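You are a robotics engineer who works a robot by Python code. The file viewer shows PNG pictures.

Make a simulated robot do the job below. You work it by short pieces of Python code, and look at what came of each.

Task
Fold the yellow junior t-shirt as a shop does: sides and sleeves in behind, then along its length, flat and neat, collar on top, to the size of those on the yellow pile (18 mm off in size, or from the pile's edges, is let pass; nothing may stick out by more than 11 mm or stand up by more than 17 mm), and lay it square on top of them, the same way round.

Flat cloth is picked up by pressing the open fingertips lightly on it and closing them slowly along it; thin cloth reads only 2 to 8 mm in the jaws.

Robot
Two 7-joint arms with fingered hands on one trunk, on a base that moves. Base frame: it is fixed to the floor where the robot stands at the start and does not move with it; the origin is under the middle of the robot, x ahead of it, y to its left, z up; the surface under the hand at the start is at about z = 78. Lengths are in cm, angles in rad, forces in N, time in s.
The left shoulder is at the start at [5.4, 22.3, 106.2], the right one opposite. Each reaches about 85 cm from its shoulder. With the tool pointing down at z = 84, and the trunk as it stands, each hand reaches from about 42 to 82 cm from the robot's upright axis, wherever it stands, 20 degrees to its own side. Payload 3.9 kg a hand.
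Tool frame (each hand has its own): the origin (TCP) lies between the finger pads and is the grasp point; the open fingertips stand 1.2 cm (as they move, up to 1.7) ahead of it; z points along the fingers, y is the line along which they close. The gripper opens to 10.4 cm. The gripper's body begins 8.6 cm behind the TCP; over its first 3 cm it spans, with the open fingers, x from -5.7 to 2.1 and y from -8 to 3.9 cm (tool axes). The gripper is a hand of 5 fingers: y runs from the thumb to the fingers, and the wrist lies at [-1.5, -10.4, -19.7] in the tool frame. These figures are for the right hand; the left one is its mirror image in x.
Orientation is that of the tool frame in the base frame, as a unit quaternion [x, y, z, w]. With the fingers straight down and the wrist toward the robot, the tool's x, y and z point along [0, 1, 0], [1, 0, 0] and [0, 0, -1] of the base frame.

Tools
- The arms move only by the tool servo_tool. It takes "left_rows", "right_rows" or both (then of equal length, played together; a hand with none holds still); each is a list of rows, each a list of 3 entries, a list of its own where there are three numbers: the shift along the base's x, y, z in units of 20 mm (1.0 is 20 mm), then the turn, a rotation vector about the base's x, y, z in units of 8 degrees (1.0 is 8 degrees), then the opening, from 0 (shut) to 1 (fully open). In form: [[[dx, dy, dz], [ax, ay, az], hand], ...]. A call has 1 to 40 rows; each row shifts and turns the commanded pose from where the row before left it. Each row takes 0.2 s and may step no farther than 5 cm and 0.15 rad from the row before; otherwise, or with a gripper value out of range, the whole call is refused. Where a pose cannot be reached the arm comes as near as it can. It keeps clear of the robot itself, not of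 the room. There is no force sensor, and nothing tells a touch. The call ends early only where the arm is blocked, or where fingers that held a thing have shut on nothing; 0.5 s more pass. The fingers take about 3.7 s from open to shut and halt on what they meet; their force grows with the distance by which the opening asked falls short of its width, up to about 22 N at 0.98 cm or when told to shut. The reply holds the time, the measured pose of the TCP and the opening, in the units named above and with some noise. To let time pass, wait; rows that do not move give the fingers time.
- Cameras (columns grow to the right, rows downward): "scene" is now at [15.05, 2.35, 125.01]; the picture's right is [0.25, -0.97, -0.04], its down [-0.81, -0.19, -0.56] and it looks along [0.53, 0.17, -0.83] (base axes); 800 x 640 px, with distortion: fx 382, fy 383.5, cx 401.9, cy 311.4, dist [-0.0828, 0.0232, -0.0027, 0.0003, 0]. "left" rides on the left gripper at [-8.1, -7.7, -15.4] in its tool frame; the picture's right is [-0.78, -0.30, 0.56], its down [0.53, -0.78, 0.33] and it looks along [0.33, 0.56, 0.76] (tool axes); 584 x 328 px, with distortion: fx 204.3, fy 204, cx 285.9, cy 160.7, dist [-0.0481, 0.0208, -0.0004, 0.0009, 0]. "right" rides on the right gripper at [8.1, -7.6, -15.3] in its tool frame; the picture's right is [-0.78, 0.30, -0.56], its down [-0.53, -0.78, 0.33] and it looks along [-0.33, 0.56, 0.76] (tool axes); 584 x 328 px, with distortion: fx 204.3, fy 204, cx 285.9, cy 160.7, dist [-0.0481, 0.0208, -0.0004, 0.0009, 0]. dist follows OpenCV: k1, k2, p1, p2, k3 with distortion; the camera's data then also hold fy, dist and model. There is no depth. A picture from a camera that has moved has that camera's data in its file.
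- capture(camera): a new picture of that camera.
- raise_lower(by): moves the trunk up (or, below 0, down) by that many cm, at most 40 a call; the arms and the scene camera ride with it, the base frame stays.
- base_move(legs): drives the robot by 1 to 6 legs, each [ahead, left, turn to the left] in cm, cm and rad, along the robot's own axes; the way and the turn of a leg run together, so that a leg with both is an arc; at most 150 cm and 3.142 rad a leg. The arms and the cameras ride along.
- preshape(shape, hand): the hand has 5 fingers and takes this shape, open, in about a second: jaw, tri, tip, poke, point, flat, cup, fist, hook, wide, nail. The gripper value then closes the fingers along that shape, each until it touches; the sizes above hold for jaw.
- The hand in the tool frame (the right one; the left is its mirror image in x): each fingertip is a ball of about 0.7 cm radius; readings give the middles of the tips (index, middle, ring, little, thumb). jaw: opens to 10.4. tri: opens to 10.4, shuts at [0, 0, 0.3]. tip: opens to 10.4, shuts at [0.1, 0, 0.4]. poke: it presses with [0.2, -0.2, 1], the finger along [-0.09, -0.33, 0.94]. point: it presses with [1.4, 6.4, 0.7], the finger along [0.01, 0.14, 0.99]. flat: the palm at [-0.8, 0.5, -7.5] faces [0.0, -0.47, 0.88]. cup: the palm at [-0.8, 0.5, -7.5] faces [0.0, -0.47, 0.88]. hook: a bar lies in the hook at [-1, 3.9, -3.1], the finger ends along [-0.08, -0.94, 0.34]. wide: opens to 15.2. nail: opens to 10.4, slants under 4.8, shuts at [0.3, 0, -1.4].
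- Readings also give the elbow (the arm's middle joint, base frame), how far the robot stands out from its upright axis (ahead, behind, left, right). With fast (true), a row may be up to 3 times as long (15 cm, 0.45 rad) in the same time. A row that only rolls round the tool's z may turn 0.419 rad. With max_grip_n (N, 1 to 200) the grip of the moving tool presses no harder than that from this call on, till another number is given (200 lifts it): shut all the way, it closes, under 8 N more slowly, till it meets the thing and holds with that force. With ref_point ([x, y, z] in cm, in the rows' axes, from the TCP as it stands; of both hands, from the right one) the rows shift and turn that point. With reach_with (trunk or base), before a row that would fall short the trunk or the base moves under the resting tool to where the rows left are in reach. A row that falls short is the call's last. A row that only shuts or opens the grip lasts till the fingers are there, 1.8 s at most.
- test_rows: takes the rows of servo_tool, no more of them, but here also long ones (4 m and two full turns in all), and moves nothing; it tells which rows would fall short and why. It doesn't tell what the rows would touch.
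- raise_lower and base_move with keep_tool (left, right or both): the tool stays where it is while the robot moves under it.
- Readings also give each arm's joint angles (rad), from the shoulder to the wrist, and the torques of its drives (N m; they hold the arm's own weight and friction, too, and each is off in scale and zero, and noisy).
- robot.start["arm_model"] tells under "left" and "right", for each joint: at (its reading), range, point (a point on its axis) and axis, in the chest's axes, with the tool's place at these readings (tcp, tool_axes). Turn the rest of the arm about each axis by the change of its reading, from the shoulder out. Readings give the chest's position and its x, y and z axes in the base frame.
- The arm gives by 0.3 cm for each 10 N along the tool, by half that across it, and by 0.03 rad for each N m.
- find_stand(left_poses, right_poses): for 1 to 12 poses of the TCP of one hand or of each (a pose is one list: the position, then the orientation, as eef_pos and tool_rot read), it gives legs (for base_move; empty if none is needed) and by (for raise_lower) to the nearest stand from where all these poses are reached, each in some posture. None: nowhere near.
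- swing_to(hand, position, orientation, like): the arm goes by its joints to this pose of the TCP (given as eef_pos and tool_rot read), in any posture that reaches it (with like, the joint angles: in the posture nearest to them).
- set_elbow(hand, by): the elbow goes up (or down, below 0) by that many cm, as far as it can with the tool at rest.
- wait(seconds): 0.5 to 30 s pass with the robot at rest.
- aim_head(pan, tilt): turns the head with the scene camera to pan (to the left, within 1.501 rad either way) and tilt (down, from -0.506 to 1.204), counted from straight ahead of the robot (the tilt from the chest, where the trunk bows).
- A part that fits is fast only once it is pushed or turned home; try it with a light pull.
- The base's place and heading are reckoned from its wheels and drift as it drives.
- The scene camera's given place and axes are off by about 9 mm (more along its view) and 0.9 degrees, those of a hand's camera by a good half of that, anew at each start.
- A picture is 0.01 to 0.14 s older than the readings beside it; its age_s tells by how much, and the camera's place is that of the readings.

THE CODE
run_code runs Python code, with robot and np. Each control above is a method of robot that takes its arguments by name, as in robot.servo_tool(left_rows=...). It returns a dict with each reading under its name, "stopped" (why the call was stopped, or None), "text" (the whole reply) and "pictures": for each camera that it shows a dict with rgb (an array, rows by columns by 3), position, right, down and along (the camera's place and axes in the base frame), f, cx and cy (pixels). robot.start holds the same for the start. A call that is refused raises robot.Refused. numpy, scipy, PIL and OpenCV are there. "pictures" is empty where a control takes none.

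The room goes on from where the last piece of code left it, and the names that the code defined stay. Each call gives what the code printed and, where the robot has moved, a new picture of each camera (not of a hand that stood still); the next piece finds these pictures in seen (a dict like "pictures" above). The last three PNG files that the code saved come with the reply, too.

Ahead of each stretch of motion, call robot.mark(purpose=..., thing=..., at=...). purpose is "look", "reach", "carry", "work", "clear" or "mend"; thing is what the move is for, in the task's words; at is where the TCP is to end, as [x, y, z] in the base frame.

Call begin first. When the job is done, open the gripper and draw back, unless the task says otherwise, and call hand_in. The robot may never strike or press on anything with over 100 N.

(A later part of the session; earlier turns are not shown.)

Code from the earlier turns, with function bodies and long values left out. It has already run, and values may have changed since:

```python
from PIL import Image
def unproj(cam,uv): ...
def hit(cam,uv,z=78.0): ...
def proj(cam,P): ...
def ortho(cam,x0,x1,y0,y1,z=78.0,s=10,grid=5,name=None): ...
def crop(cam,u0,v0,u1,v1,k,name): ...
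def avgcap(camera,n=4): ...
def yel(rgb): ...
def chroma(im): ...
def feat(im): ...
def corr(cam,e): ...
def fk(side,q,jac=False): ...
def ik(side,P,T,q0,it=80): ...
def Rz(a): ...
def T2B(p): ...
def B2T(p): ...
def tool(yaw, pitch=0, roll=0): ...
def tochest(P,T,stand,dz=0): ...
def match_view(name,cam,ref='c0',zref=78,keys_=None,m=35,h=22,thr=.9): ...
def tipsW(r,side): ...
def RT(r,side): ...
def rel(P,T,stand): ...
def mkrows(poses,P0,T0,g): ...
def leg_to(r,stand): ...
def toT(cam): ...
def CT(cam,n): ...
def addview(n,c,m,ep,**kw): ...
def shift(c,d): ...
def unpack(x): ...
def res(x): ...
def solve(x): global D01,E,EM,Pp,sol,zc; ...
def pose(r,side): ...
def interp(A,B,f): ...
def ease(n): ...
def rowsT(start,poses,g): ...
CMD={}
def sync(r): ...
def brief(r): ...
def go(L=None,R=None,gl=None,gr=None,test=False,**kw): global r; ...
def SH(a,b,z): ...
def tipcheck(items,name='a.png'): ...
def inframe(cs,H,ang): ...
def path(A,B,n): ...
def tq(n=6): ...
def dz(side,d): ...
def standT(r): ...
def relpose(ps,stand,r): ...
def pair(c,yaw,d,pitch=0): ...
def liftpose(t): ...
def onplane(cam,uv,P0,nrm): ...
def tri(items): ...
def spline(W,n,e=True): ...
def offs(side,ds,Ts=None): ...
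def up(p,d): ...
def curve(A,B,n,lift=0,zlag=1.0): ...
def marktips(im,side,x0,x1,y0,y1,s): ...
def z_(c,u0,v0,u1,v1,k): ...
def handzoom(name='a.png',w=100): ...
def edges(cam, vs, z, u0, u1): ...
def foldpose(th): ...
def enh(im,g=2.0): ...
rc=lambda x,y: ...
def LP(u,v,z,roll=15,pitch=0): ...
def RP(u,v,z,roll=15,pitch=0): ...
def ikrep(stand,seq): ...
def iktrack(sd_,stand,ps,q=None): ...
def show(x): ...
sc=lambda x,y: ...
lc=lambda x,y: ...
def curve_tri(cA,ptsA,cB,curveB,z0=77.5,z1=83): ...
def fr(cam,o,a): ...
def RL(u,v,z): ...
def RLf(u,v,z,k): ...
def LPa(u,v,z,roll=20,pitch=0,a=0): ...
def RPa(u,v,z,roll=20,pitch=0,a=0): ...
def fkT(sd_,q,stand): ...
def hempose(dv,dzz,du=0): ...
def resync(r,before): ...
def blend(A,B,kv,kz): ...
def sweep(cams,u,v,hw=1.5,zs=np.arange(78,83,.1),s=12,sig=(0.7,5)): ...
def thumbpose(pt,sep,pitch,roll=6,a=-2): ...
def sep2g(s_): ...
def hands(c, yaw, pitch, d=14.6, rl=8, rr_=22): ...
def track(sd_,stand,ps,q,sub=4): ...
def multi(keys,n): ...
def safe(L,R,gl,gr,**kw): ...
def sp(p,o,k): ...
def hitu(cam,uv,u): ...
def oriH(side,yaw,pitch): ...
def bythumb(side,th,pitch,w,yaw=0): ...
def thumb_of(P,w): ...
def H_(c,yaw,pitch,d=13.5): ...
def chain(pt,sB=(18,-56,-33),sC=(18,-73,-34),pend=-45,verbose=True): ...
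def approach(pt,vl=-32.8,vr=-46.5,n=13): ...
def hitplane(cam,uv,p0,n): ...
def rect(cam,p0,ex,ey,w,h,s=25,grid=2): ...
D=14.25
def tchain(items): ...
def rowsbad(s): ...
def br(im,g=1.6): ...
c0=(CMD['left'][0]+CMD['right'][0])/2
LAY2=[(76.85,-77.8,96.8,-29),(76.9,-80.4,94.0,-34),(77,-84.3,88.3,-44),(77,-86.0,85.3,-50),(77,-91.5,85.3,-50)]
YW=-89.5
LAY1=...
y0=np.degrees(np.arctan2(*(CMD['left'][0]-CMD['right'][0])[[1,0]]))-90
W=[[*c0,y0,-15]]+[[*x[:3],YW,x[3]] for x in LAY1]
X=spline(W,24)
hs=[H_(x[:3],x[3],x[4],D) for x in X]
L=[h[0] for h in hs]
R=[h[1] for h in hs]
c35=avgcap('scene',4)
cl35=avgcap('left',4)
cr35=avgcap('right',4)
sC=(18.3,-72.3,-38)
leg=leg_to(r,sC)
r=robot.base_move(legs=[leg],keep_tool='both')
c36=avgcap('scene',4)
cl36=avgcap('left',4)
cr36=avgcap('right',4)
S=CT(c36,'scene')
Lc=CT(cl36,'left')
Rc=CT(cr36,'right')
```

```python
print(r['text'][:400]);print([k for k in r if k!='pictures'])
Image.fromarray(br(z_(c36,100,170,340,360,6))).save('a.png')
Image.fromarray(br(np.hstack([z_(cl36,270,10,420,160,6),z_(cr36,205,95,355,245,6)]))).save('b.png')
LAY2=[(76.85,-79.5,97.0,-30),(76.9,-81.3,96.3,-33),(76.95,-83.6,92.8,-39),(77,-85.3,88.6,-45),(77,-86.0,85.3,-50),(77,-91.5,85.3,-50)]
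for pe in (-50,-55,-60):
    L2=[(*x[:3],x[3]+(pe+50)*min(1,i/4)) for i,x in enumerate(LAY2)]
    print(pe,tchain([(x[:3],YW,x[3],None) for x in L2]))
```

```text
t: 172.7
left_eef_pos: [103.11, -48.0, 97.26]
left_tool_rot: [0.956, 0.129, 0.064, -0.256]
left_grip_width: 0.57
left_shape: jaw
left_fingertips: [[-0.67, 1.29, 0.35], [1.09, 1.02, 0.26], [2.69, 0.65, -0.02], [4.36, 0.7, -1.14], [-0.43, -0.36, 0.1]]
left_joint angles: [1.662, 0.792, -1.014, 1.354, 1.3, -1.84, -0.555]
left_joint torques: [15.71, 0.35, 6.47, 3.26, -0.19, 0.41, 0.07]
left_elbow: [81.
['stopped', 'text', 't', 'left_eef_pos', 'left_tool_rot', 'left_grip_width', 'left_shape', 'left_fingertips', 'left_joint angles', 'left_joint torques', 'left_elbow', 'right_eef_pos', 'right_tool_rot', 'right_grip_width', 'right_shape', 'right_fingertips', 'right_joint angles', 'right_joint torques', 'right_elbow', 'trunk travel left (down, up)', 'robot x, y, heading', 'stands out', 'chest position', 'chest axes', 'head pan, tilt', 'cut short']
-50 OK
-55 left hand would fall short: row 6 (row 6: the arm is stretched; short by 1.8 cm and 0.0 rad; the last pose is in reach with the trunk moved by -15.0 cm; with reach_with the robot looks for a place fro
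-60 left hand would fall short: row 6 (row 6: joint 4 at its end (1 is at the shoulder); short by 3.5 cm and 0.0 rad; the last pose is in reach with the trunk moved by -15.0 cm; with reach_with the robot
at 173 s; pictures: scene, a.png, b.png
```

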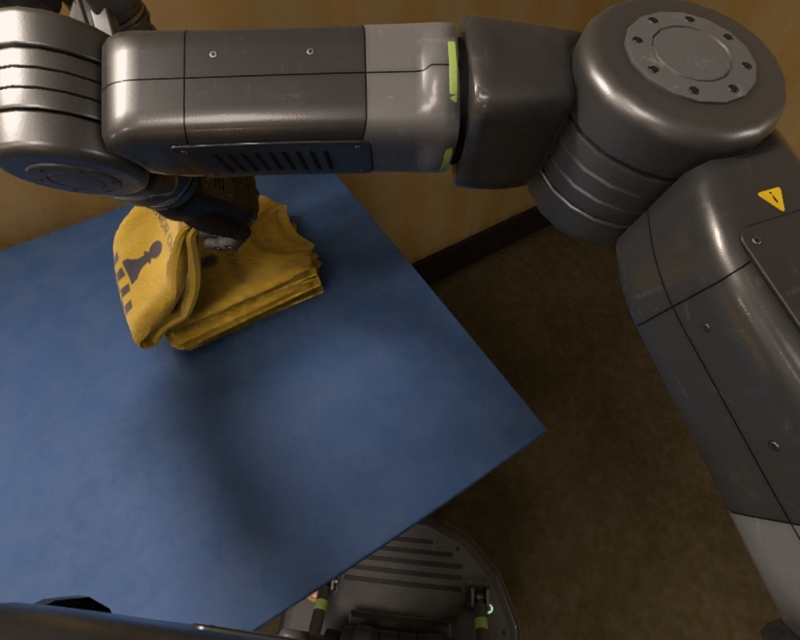

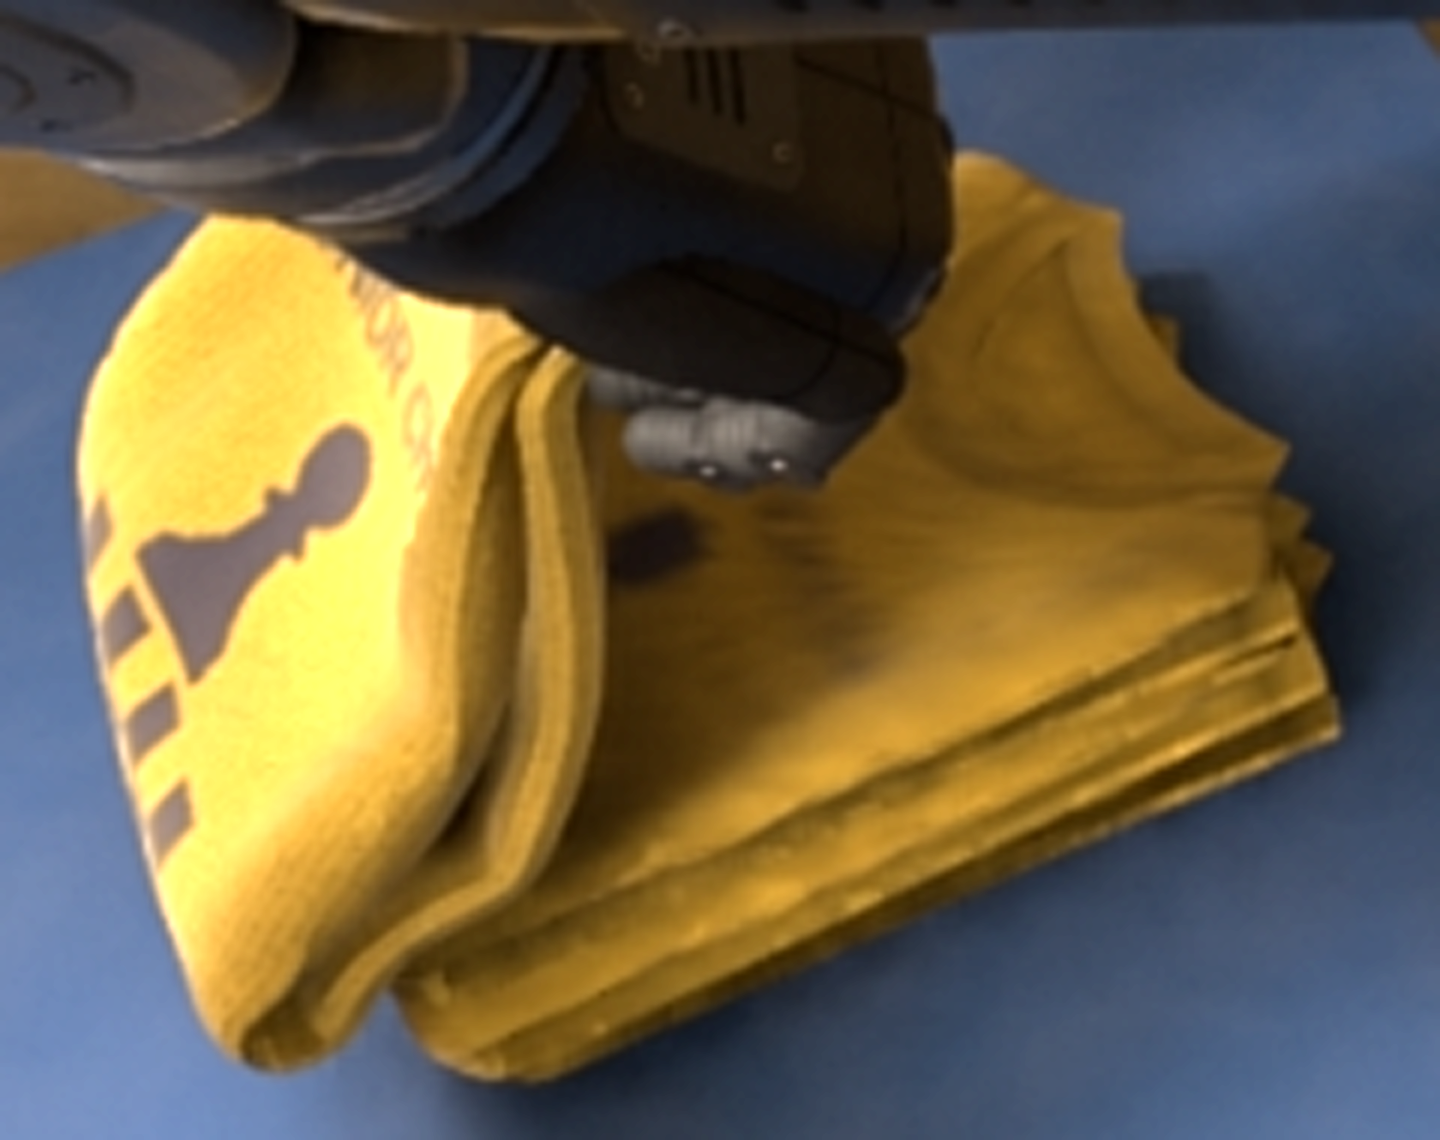

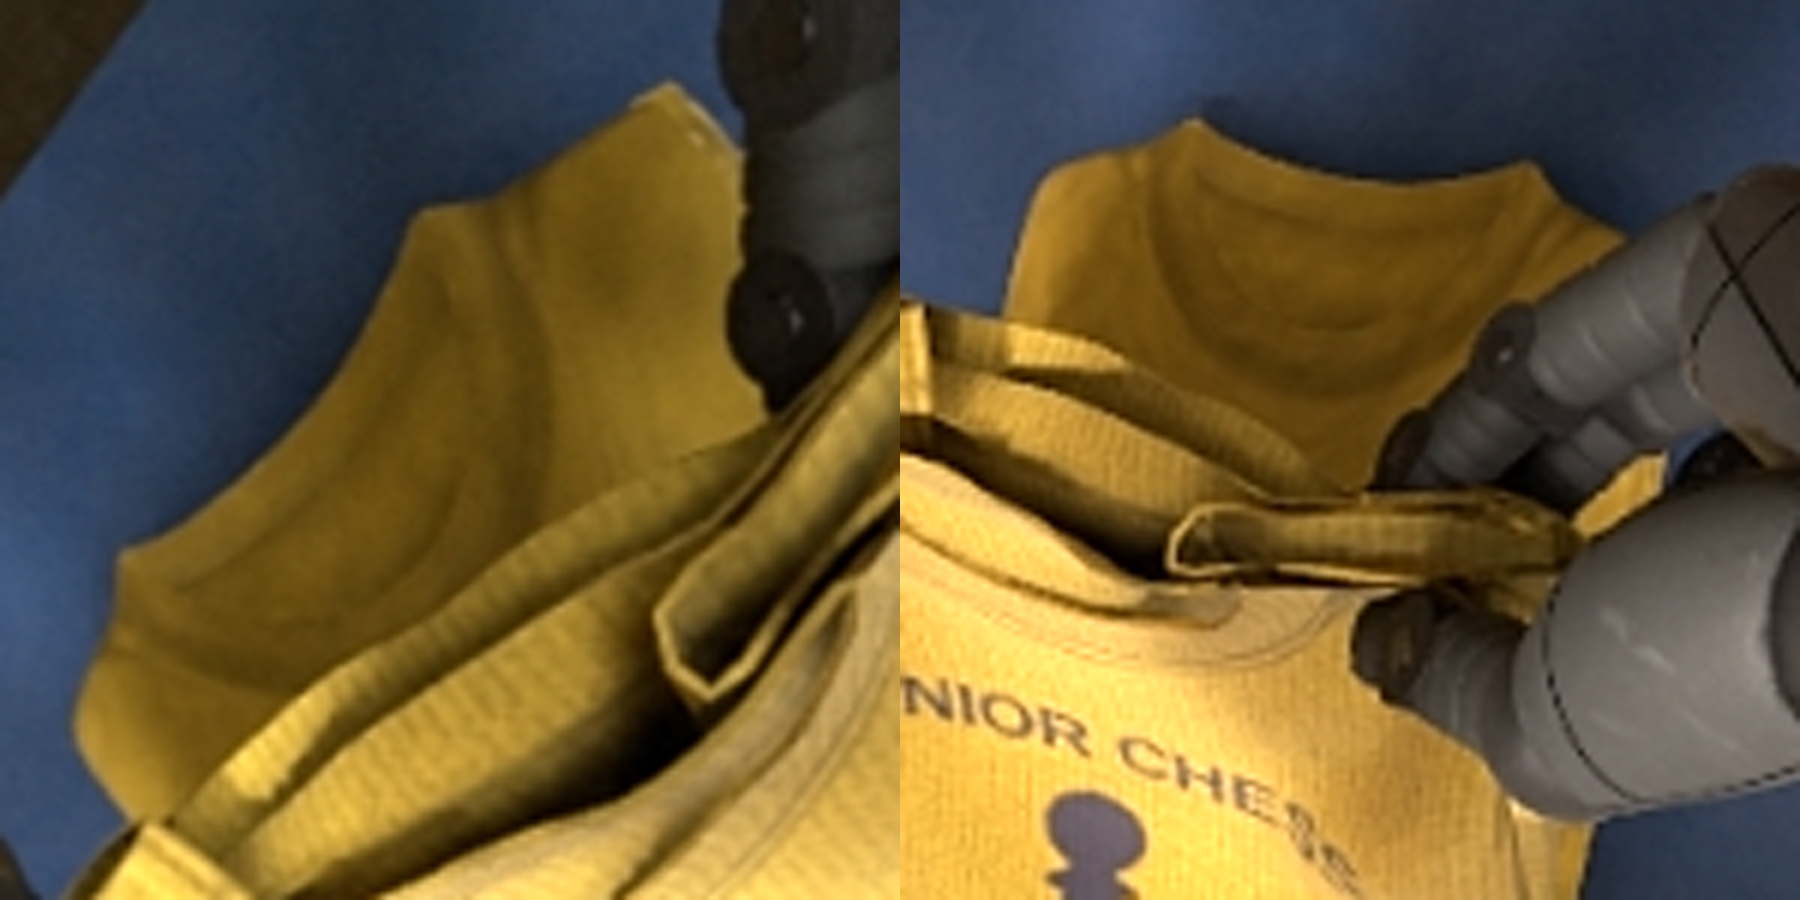

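```python
oS,oL,oR=(100,170),(270,10),(205,95)
pts={'tipFar':[(S,sp((1118,212),oS,6)),(Lc,sp((120,551),oL,6)),(Rc,sp((1195-900,118),oR,6))],
'tipNear':[(S,sp((1291,445),oS,6)),(Lc,sp((417,211),oL,6)),(Rc,sp((1532-900,160),oR,6))],
}
for k,v in pts.items():
    P,e=tri(v);print(k,P.round(2),e)
print('bottom corners',hit(S,[sp((520,1082),oS,6),sp((1340,738),oS,6)],77.9).round(2))
print('lower tips',hit(S,[sp((1311,513),oS,6)],80.9).round(2),hit(S,[sp((1334,558),oS,6)],79.2).round(2))
print('shoulder near',tri([(S,sp((1290,590),oS,6)),(Lc,sp((668,82),oL,6))]))
print(CMD['left'][0],CMD['right'][0])
```

```text
tipFar [ 82.63 -89.1   82.71] [array([ 0.1, -0.2]), array([-0.6,  0.2]), array([0.6, 0.5])]
tipNear [ 71.98 -89.56  82.47] [array([-0.2,  0. ]), array([-1.1, -0. ]), array([0.5, 0.6])]
bottom corners [[ 67.38 -66.34  77.9 ]
 [ 66.32 -87.5   77.9 ]]
lower tips [[ 71.02 -89.41  80.9 ]] [[ 70.83 -89.66  79.2 ]]
shoulder near (array([ 66.957, -87.261,  82.987]), [array([-1. ,  0.9]), array([-1.2, -1. ])])
[ 83.975 -76.938  97.3  ] [ 69.725 -77.062  97.3  ]
at 173 s; pictures: none, as the robot has not moved
```

```python
c0=(CMD['left'][0]+CMD['right'][0])/2
W=[[*c0,YW,-28],[76.85,-80.4,97.1,YW,-32],[76.9,-83.2,93.3,YW,-42],[77,-84.7,89.2,YW,-50],[77,-85.2,86.0,YW,-55]]
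X=spline(W,22);hs=[H_(x[:3],x[3],x[4],D) for x in X]
L=[h[0] for h in hs];R=[h[1] for h in hs]
robot.mark(purpose='carry',thing='folded yellow t-shirt onto the yellow pile',at=T2B(L[-1][0]).tolist())
safe(L,R,[0]*22,[0]*22)
c37=avgcap('scene',4);cl37=avgcap('left',4);cr37=avgcap('right',4)
S=CT(c37,'scene');Lc=CT(cl37,'left');Rc=CT(cr37,'right')
Image.fromarray(rect(S,[67.2,-56,104],np.array([0,-1.,0]),np.array([0,0,-1.]),40,28,s=28)).save('a.png')
Image.fromarray(br(np.hstack([ortho(c_,62,92,-92,-60,z=85,s=19,grid=2) for c_ in (S,Lc,Rc)]),1.2)).save('b.png')
```

```text
every row is in reach
left fingertips at the last pose, as now bent (base frame): [[105.4, -56.3, 84.6], [107.0, -56.0, 85.1], [108.6, -55.8, 85.8], [110.2, -56.7, 86.6], [105.3, -55.6, 86.2]]
right fingertips at the last pose, as now bent (base frame): [[93.3, -60.6, 85.4], [91.7, -60.2, 84.7], [89.8, -59.6, 84.6], [87.9, -60.4, 84.6], [92.2, -59.7, 86.4]]
t 177.7 stopped None chest [39.64, -62.71, 106.9]
left [ 83.99 -85.04  86.03] err [-0.13  0.09  0.03] [ 0.3 -0.3  0.3] w 0.57 q [1.623, 0.29, -1.307, 0.745, 1.028, -1.843, -0.686] 
   tips [[-0.47, 1.34, 0.41], [1.07, 0.92, 0.27], [2.69, 0.65, -0.02], [4.36, 0.7, -1.14], [-0.43, -0.36, 0.1]] tq [18.81, 0.25, 4.26, 3.27, -0.36, 0.35, -0.02]
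right [ 69.81 -85.14  86.47] err [-0.07  0.12  0.47] [-0.5  0.1  0.6] w 0.22 q [1.597, 0.073, -1.52, 1.562, 1.14, -1.131, 2.965] 
   tips [[0.85, 0.79, 0.35], [-1.04, 0.82, 0.35], [-2.89, 0.43, 0.09], [-4.22, 0.35, -1.34], [0.02, -0.7, 0.25]] tq [15.34, -1.69, 4.96, -0.34, 0.43, -0.44, -0.02]
at 178 s; pictures: scene, right, left, a.png, b.png
```

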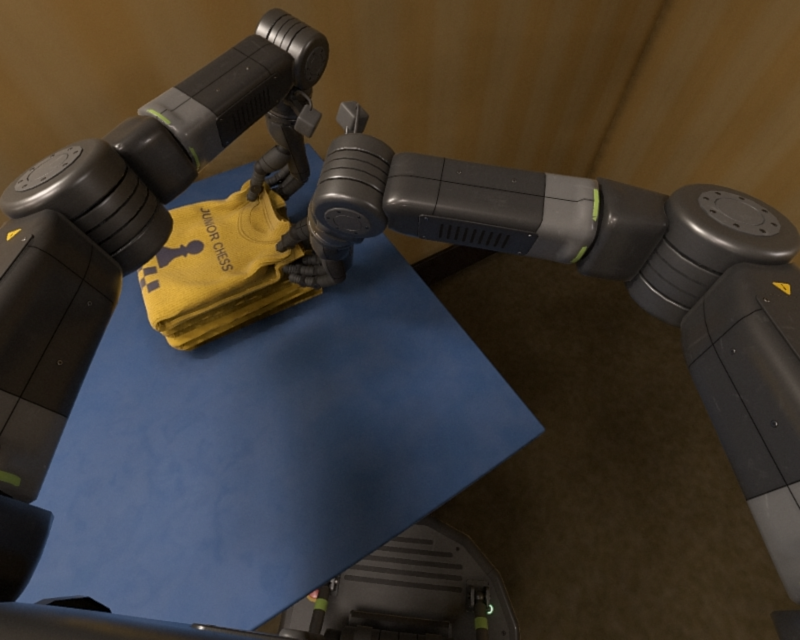

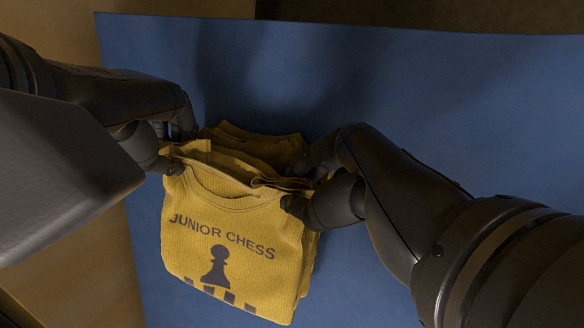

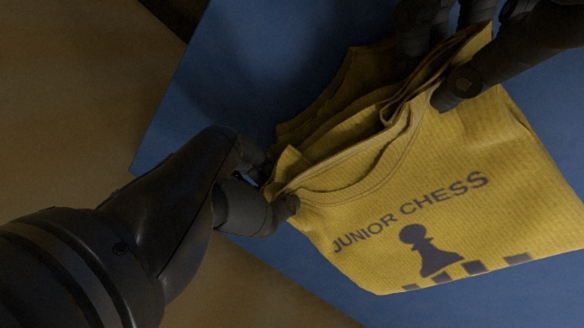

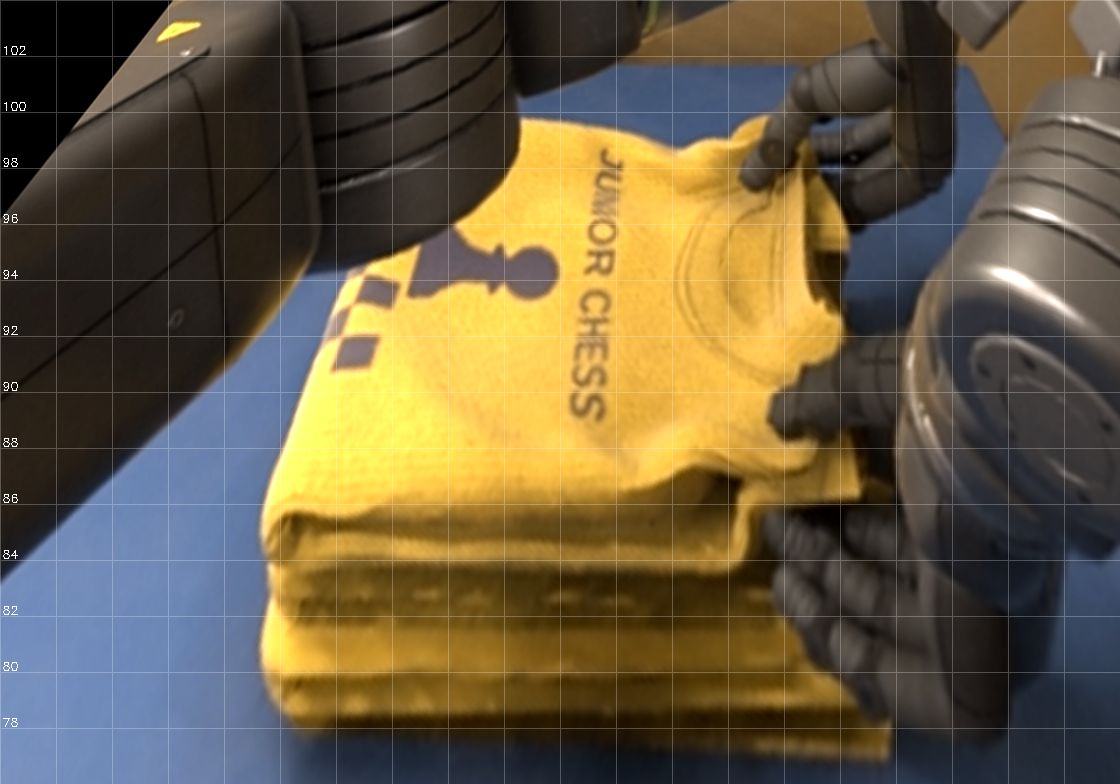

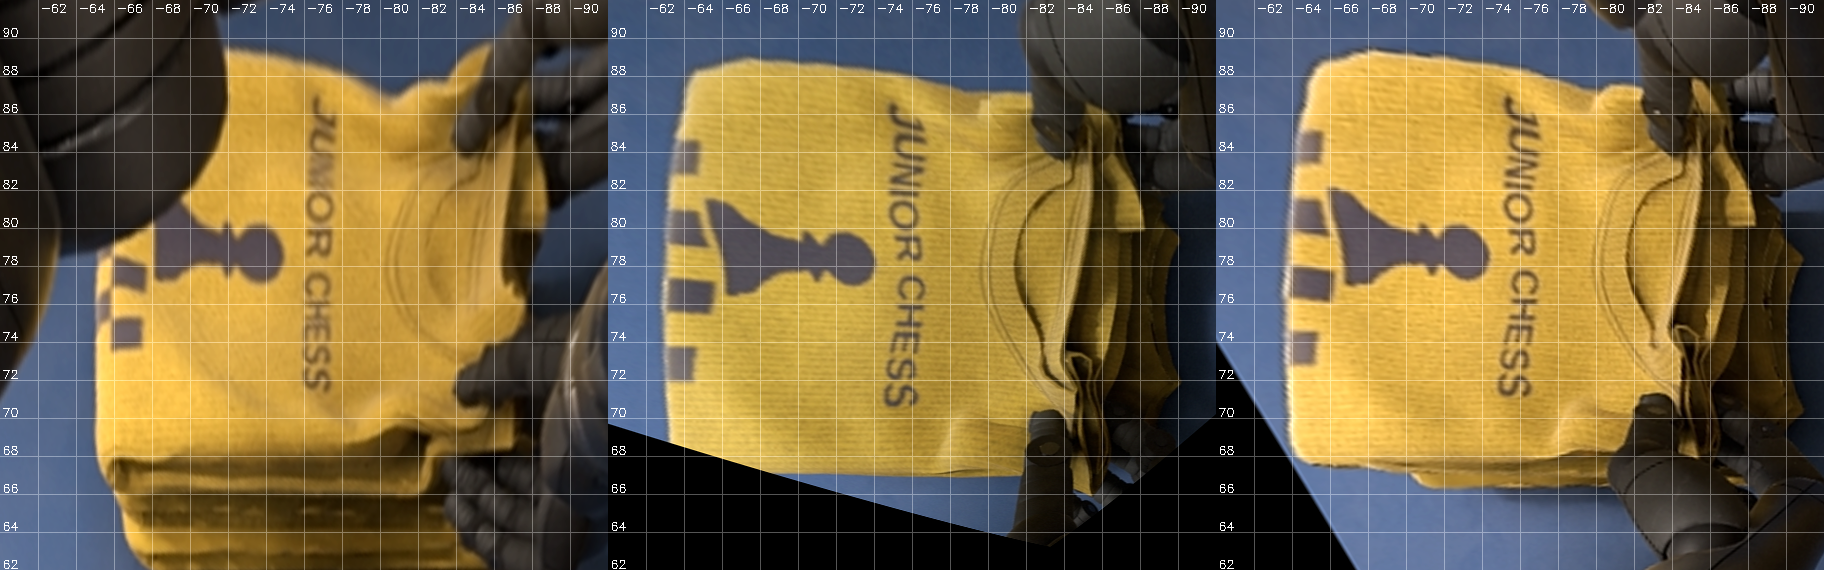

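```python
def fromortho(px,py,x0=62,x1=92,y1=-60,s=19,z=85): return np.array([x1-(py+.5)/s,y1-(px+.5)/s,z])
def tri_o(lst,**kw):
    items=[(c_,proj(c_,fromortho(px-off,py,**kw))[0]) for c_,off,(px,py) in lst]
    P,e=tri(items);return P.round(2),[x.tolist() for x in e]
def T3(a,b,c,w=608,**kw):
    l=[(c_,o,p) for c_,o,p in ((S,0,a),(Lc,w,b),(Rc,2*w,c)) if p is not None]
    return tri_o(l,**kw)
print('pawn head',T3((263,254),(850,259),(1466,252)))
print('pawn base near',T3((155,281),(725,294),(1345,285)))
print('sq near corner',T3((142,347),(695,381),(1316,365)))
print('sq2',T3((146,288),(713,313),(1334,300)))
print('J',T3((322,103),(895,105),(1510,97)))
print('S',T3((318,390),(900,406),(1513,394)))
print('collar low',T3((388,258),(981,262),(1594,255)))
print('flapL',T3((540,232),(1143,230),(1755,225)))
print('foldnear',T3((98,455),None,(1297,458)))
print('foldfar',T3(None,(697,72),(1317,65)))
print(S['position'],Lc['position'],Rc['position'])
Image.fromarray(br(z_(c37,125,160,365,360,6),1.3)).save('a.png')
Image.fromarray(br(z_(cr37,140,100,350,328,5),1.3)).save('b.png')
Image.fromarray(br(z_(cl37,240,0,584,328,4),1.3)).save('c.png')
```

```text
pawn head (array([ 78.08, -73.9 ,  85.68]), [[-0.9, -1.1], [-1.7, -1.6], [1.2, 0.8]])
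pawn base near (array([ 76.19, -68.4 ,  86.1 ]), [[-1.1, -1.3], [-1.8, -2.0], [1.0, 0.7]])
sq near corner (array([ 72.03, -67.94,  86.72]), [[-0.9, -1.0], [-2.4, -1.5], [1.0, 0.6]])
sq2 (array([ 75.34, -68.1 ,  86.34]), [[-0.2, -0.6], [-2.5, -0.9], [0.9, 1.2]])
J (array([ 85.  , -77.  ,  86.45]), [[-1.2, -1.7], [-0.9, -1.8], [1.8, 0.5]])
S (array([ 70.77, -76.7 ,  85.98]), [[-1.7, -1.3], [-2.4, -1.7], [1.8, 0.2]])
collar low (array([ 77.96, -80.36,  85.6 ]), [[-1.1, -1.1], [-1.6, -1.5], [1.5, 0.7]])
flapL (array([ 79.89, -88.37,  85.06]), [[-0.9, -0.6], [-1.8, -0.9], [1.5, 0.8]])
foldnear (array([ 67.74, -65.26,  85.47]), [[-1.0, -0.7], [0.8, -0.8]])
foldfar (array([ 85.38, -69.53,  87.71]), [[-0.0, -0.2], [-0.1, 0.1]])
[ 29.373 -79.387 124.925] [ 72.477 -91.755 100.268] [ 66.38  -94.606 103.794]
at 178 s; pictures: a.png, b.png, c.png
```

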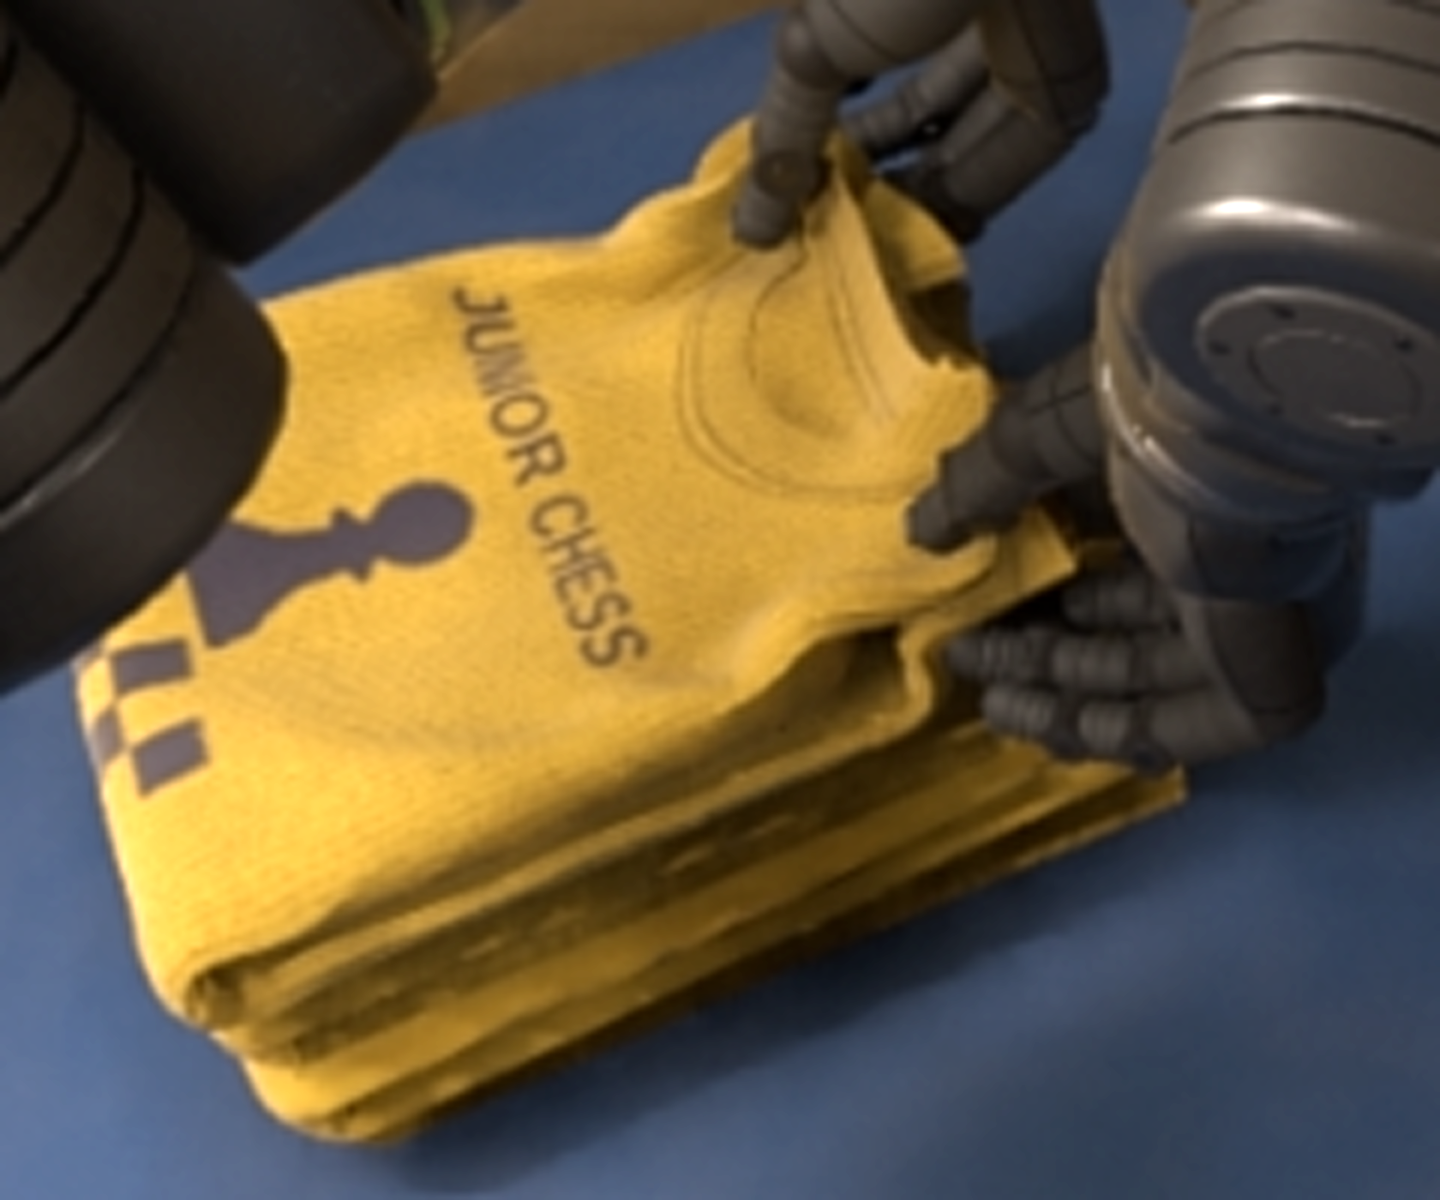

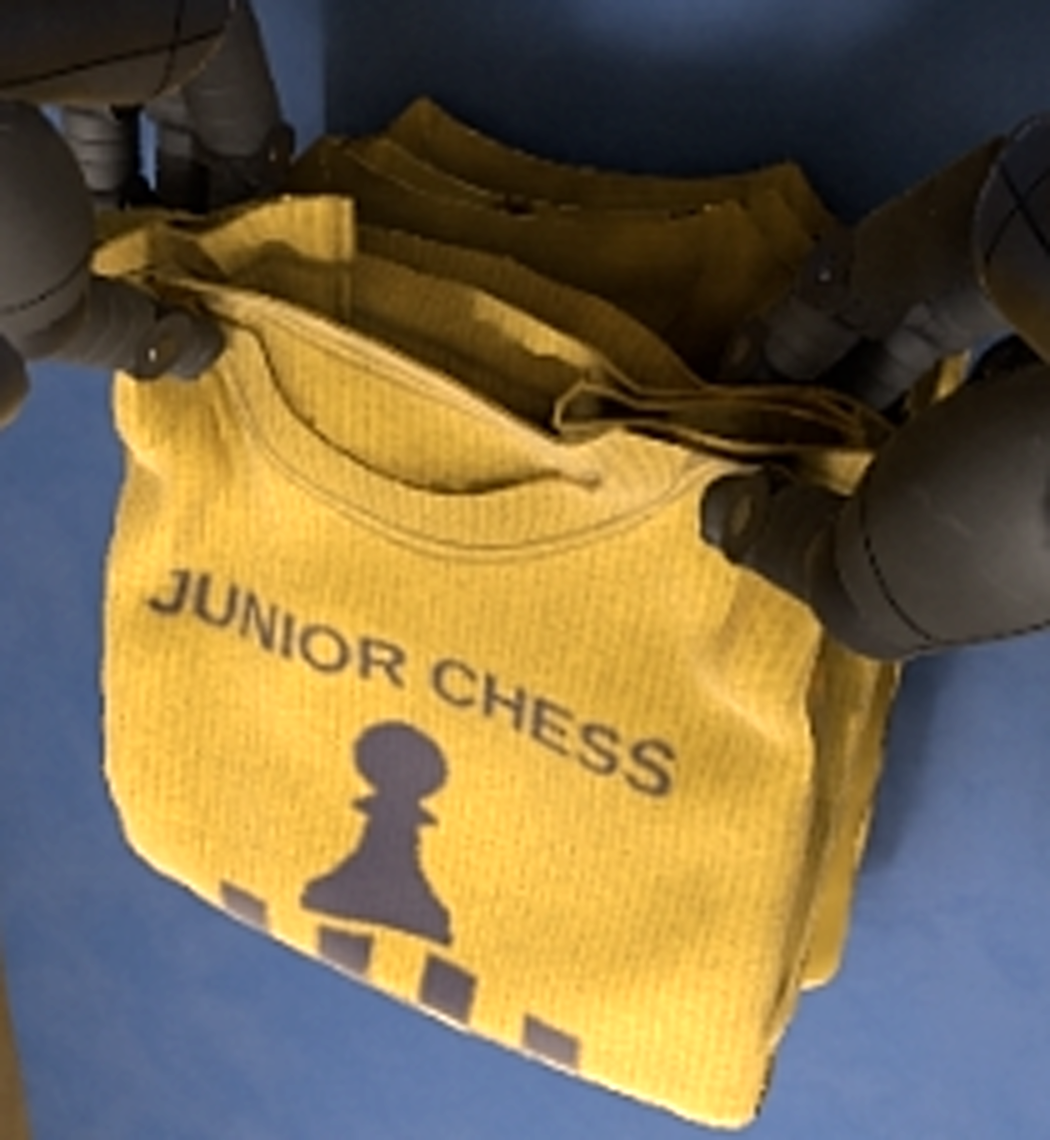

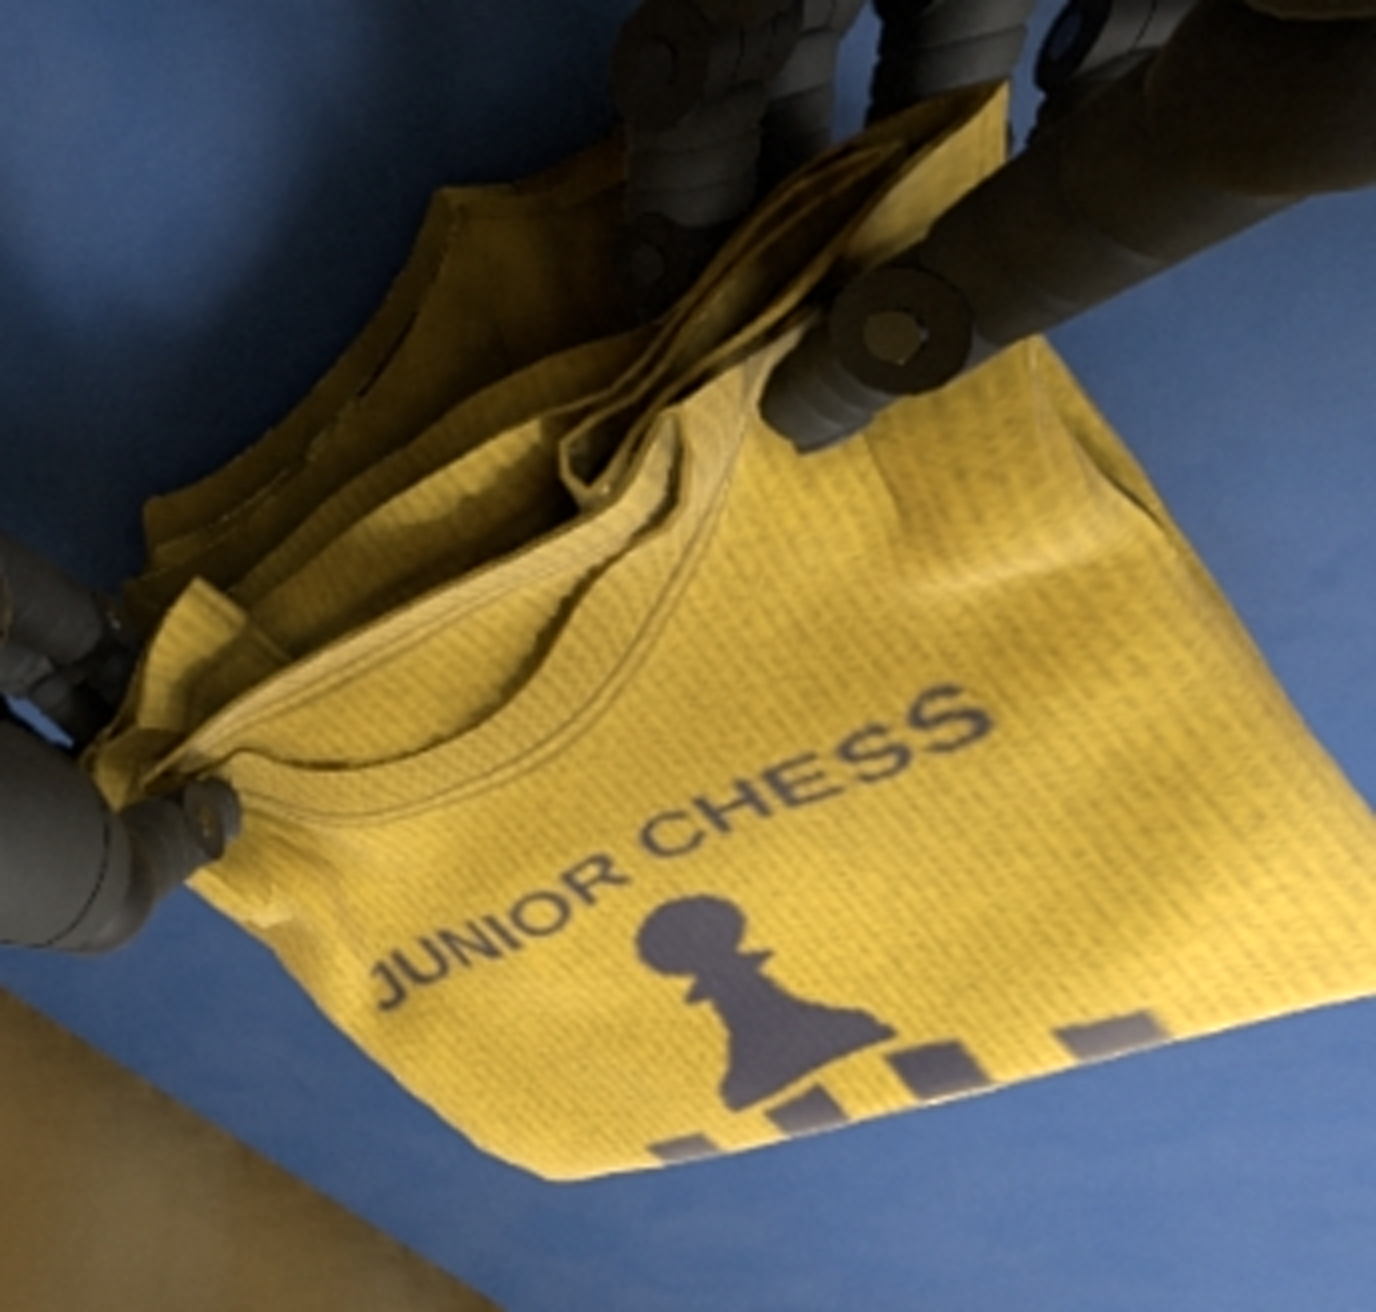

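```python
def byfinger(F,T,w): return (np.array(F,float)-T@np.array([0,w/2+.7,.35]),T)
L=[];R=[];G=[]
for v,zl,zr in ((-85.2,86.1,86.35),(-85.35,86.2,86.6),(-85.7,86.3,86.7),(-86.1,86.3,86.7),(-86.4,86.3,86.7),(-86.5,86.3,86.7)):
    l,rr=H_([76.95,v,0],YW,-55,D+.1);L.append(up(l,zl));R.append(up(rr,zr));G.append(0)
w0=.45
FL=L[-1][0]+L[-1][1]@[0,w0/2+.7,.35];FR=R[-1][0]+R[-1][1]@[0,w0/2+.7,.35]
N=18
for i in range(1,N+1):
    w=min(5.6,.55*i);wa=max(w,w0)
    x=np.clip((i-5)/(N-5),0,1);x=x*x*(3-2*x)
    p=-55+13*x
    dv=-5.6*x;dz=np.interp(x,[0,.45,.8,1],[0,-.05,-.3,-.3])
    L.append(byfinger(FL+[0,dv,dz],oriH('left',YW,p),wa));R.append(byfinger(FR+[0,dv,dz],oriH('right',YW,p),wa));G.append(w/10.4)
print(FL,FR,L[-1][0],R[-1][0],thumb_of(L[-1],5.6))
go(L,R,G,G,test=True)
```

```text
[ 84.2   -86.687  85.346] [ 70.003 -86.872  85.788] [ 84.106 -89.916  87.642] [ 69.757 -90.052  88.03 ] [ 84.138 -87.115  89.808]
every row is in reach
left fingertips at the last pose, as now bent (base frame): [[107.0, -61.2, 86.4], [108.5, -60.7, 87.0], [110.0, -60.4, 87.7], [111.6, -61.0, 88.8], [106.7, -60.2, 87.8]]
right fingertips at the last pose, as now bent (base frame): [[94.6, -65.2, 87.7], [93.1, -64.9, 86.8], [91.3, -64.5, 86.4], [89.4, -65.3, 86.4], [93.5, -64.1, 88.4]]
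at 178 s; pictures: scene
```

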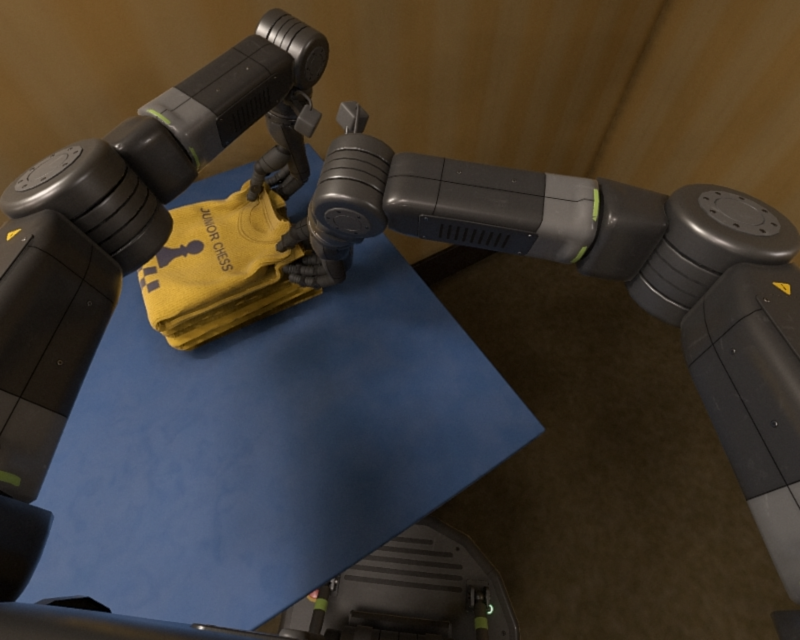

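```python
robot.mark(purpose='clear',thing='folded yellow t-shirt on the pile',at=T2B(L[-1][0]).tolist())
safe(L,R,G,G)
c38=avgcap('scene',4);cl38=avgcap('left',4);cr38=avgcap('right',4)
S=CT(c38,'scene');Lc=CT(cl38,'left');Rc=CT(cr38,'right')
Image.fromarray(rect(S,[67.2,-56,104],np.array([0,-1.,0]),np.array([0,0,-1.]),40,28,s=28)).save('a.png')
Image.fromarray(br(np.hstack([ortho(c_,62,92,-92,-60,z=85,s=19,grid=2) for c_ in (S,Lc,Rc)]),1.2)).save('b.png')
Image.fromarray(br(np.hstack([z_(cl38,240,40,584,328,3),z_(cr38,100,40,380,328,3)]),1.3)).save('c.png')
```

```text
every row is in reach
left fingertips at the last pose, as now bent (base frame): [[107.0, -61.2, 86.4], [108.5, -60.7, 87.0], [110.0, -60.4, 87.7], [111.6, -61.0, 88.8], [106.7, -60.2, 87.8]]
right fingertips at the last pose, as now bent (base frame): [[94.6, -65.2, 87.7], [93.1, -64.9, 86.8], [91.3, -64.5, 86.4], [89.4, -65.3, 86.4], [93.5, -64.1, 88.4]]
t 182.9 stopped None chest [39.83, -62.71, 106.79]
left [ 84.09 -89.82  87.66] err [-0.01  0.09  0.02] [ 0.2 -0.5  0.4] w 5.48 q [1.646, 0.281, -1.196, 0.757, 1.061, -1.74, -0.642] 
   tips [[-0.56, 3.53, 0.38], [1.1, 3.52, 0.41], [2.7, 3.47, 0.04], [4.17, 3.77, -1.18], [0.12, -3.58, 0.32]] tq [18.58, 0.74, 4.8, 4.36, -0.18, 0.16, 0.07]
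right [ 69.79 -89.95  88.1 ] err [0.03 0.1  0.07] [0.1 0.4 0.4] w 5.59 q [1.707, 0.101, -1.562, 1.574, 1.126, -1.248, 2.906] 
   tips [[0.63, 3.41, 0.44], [-1.11, 3.46, 0.44], [-2.7, 3.68, -0.09], [-4.27, 3.72, -1.18], [0.0, -3.54, 0.34]] tq [21.45, 0.1, 9.59, 0.12, -0.6, 0.18, -0.01]
at 183 s; pictures: scene, right, left, a.png, b.png, c.png
```

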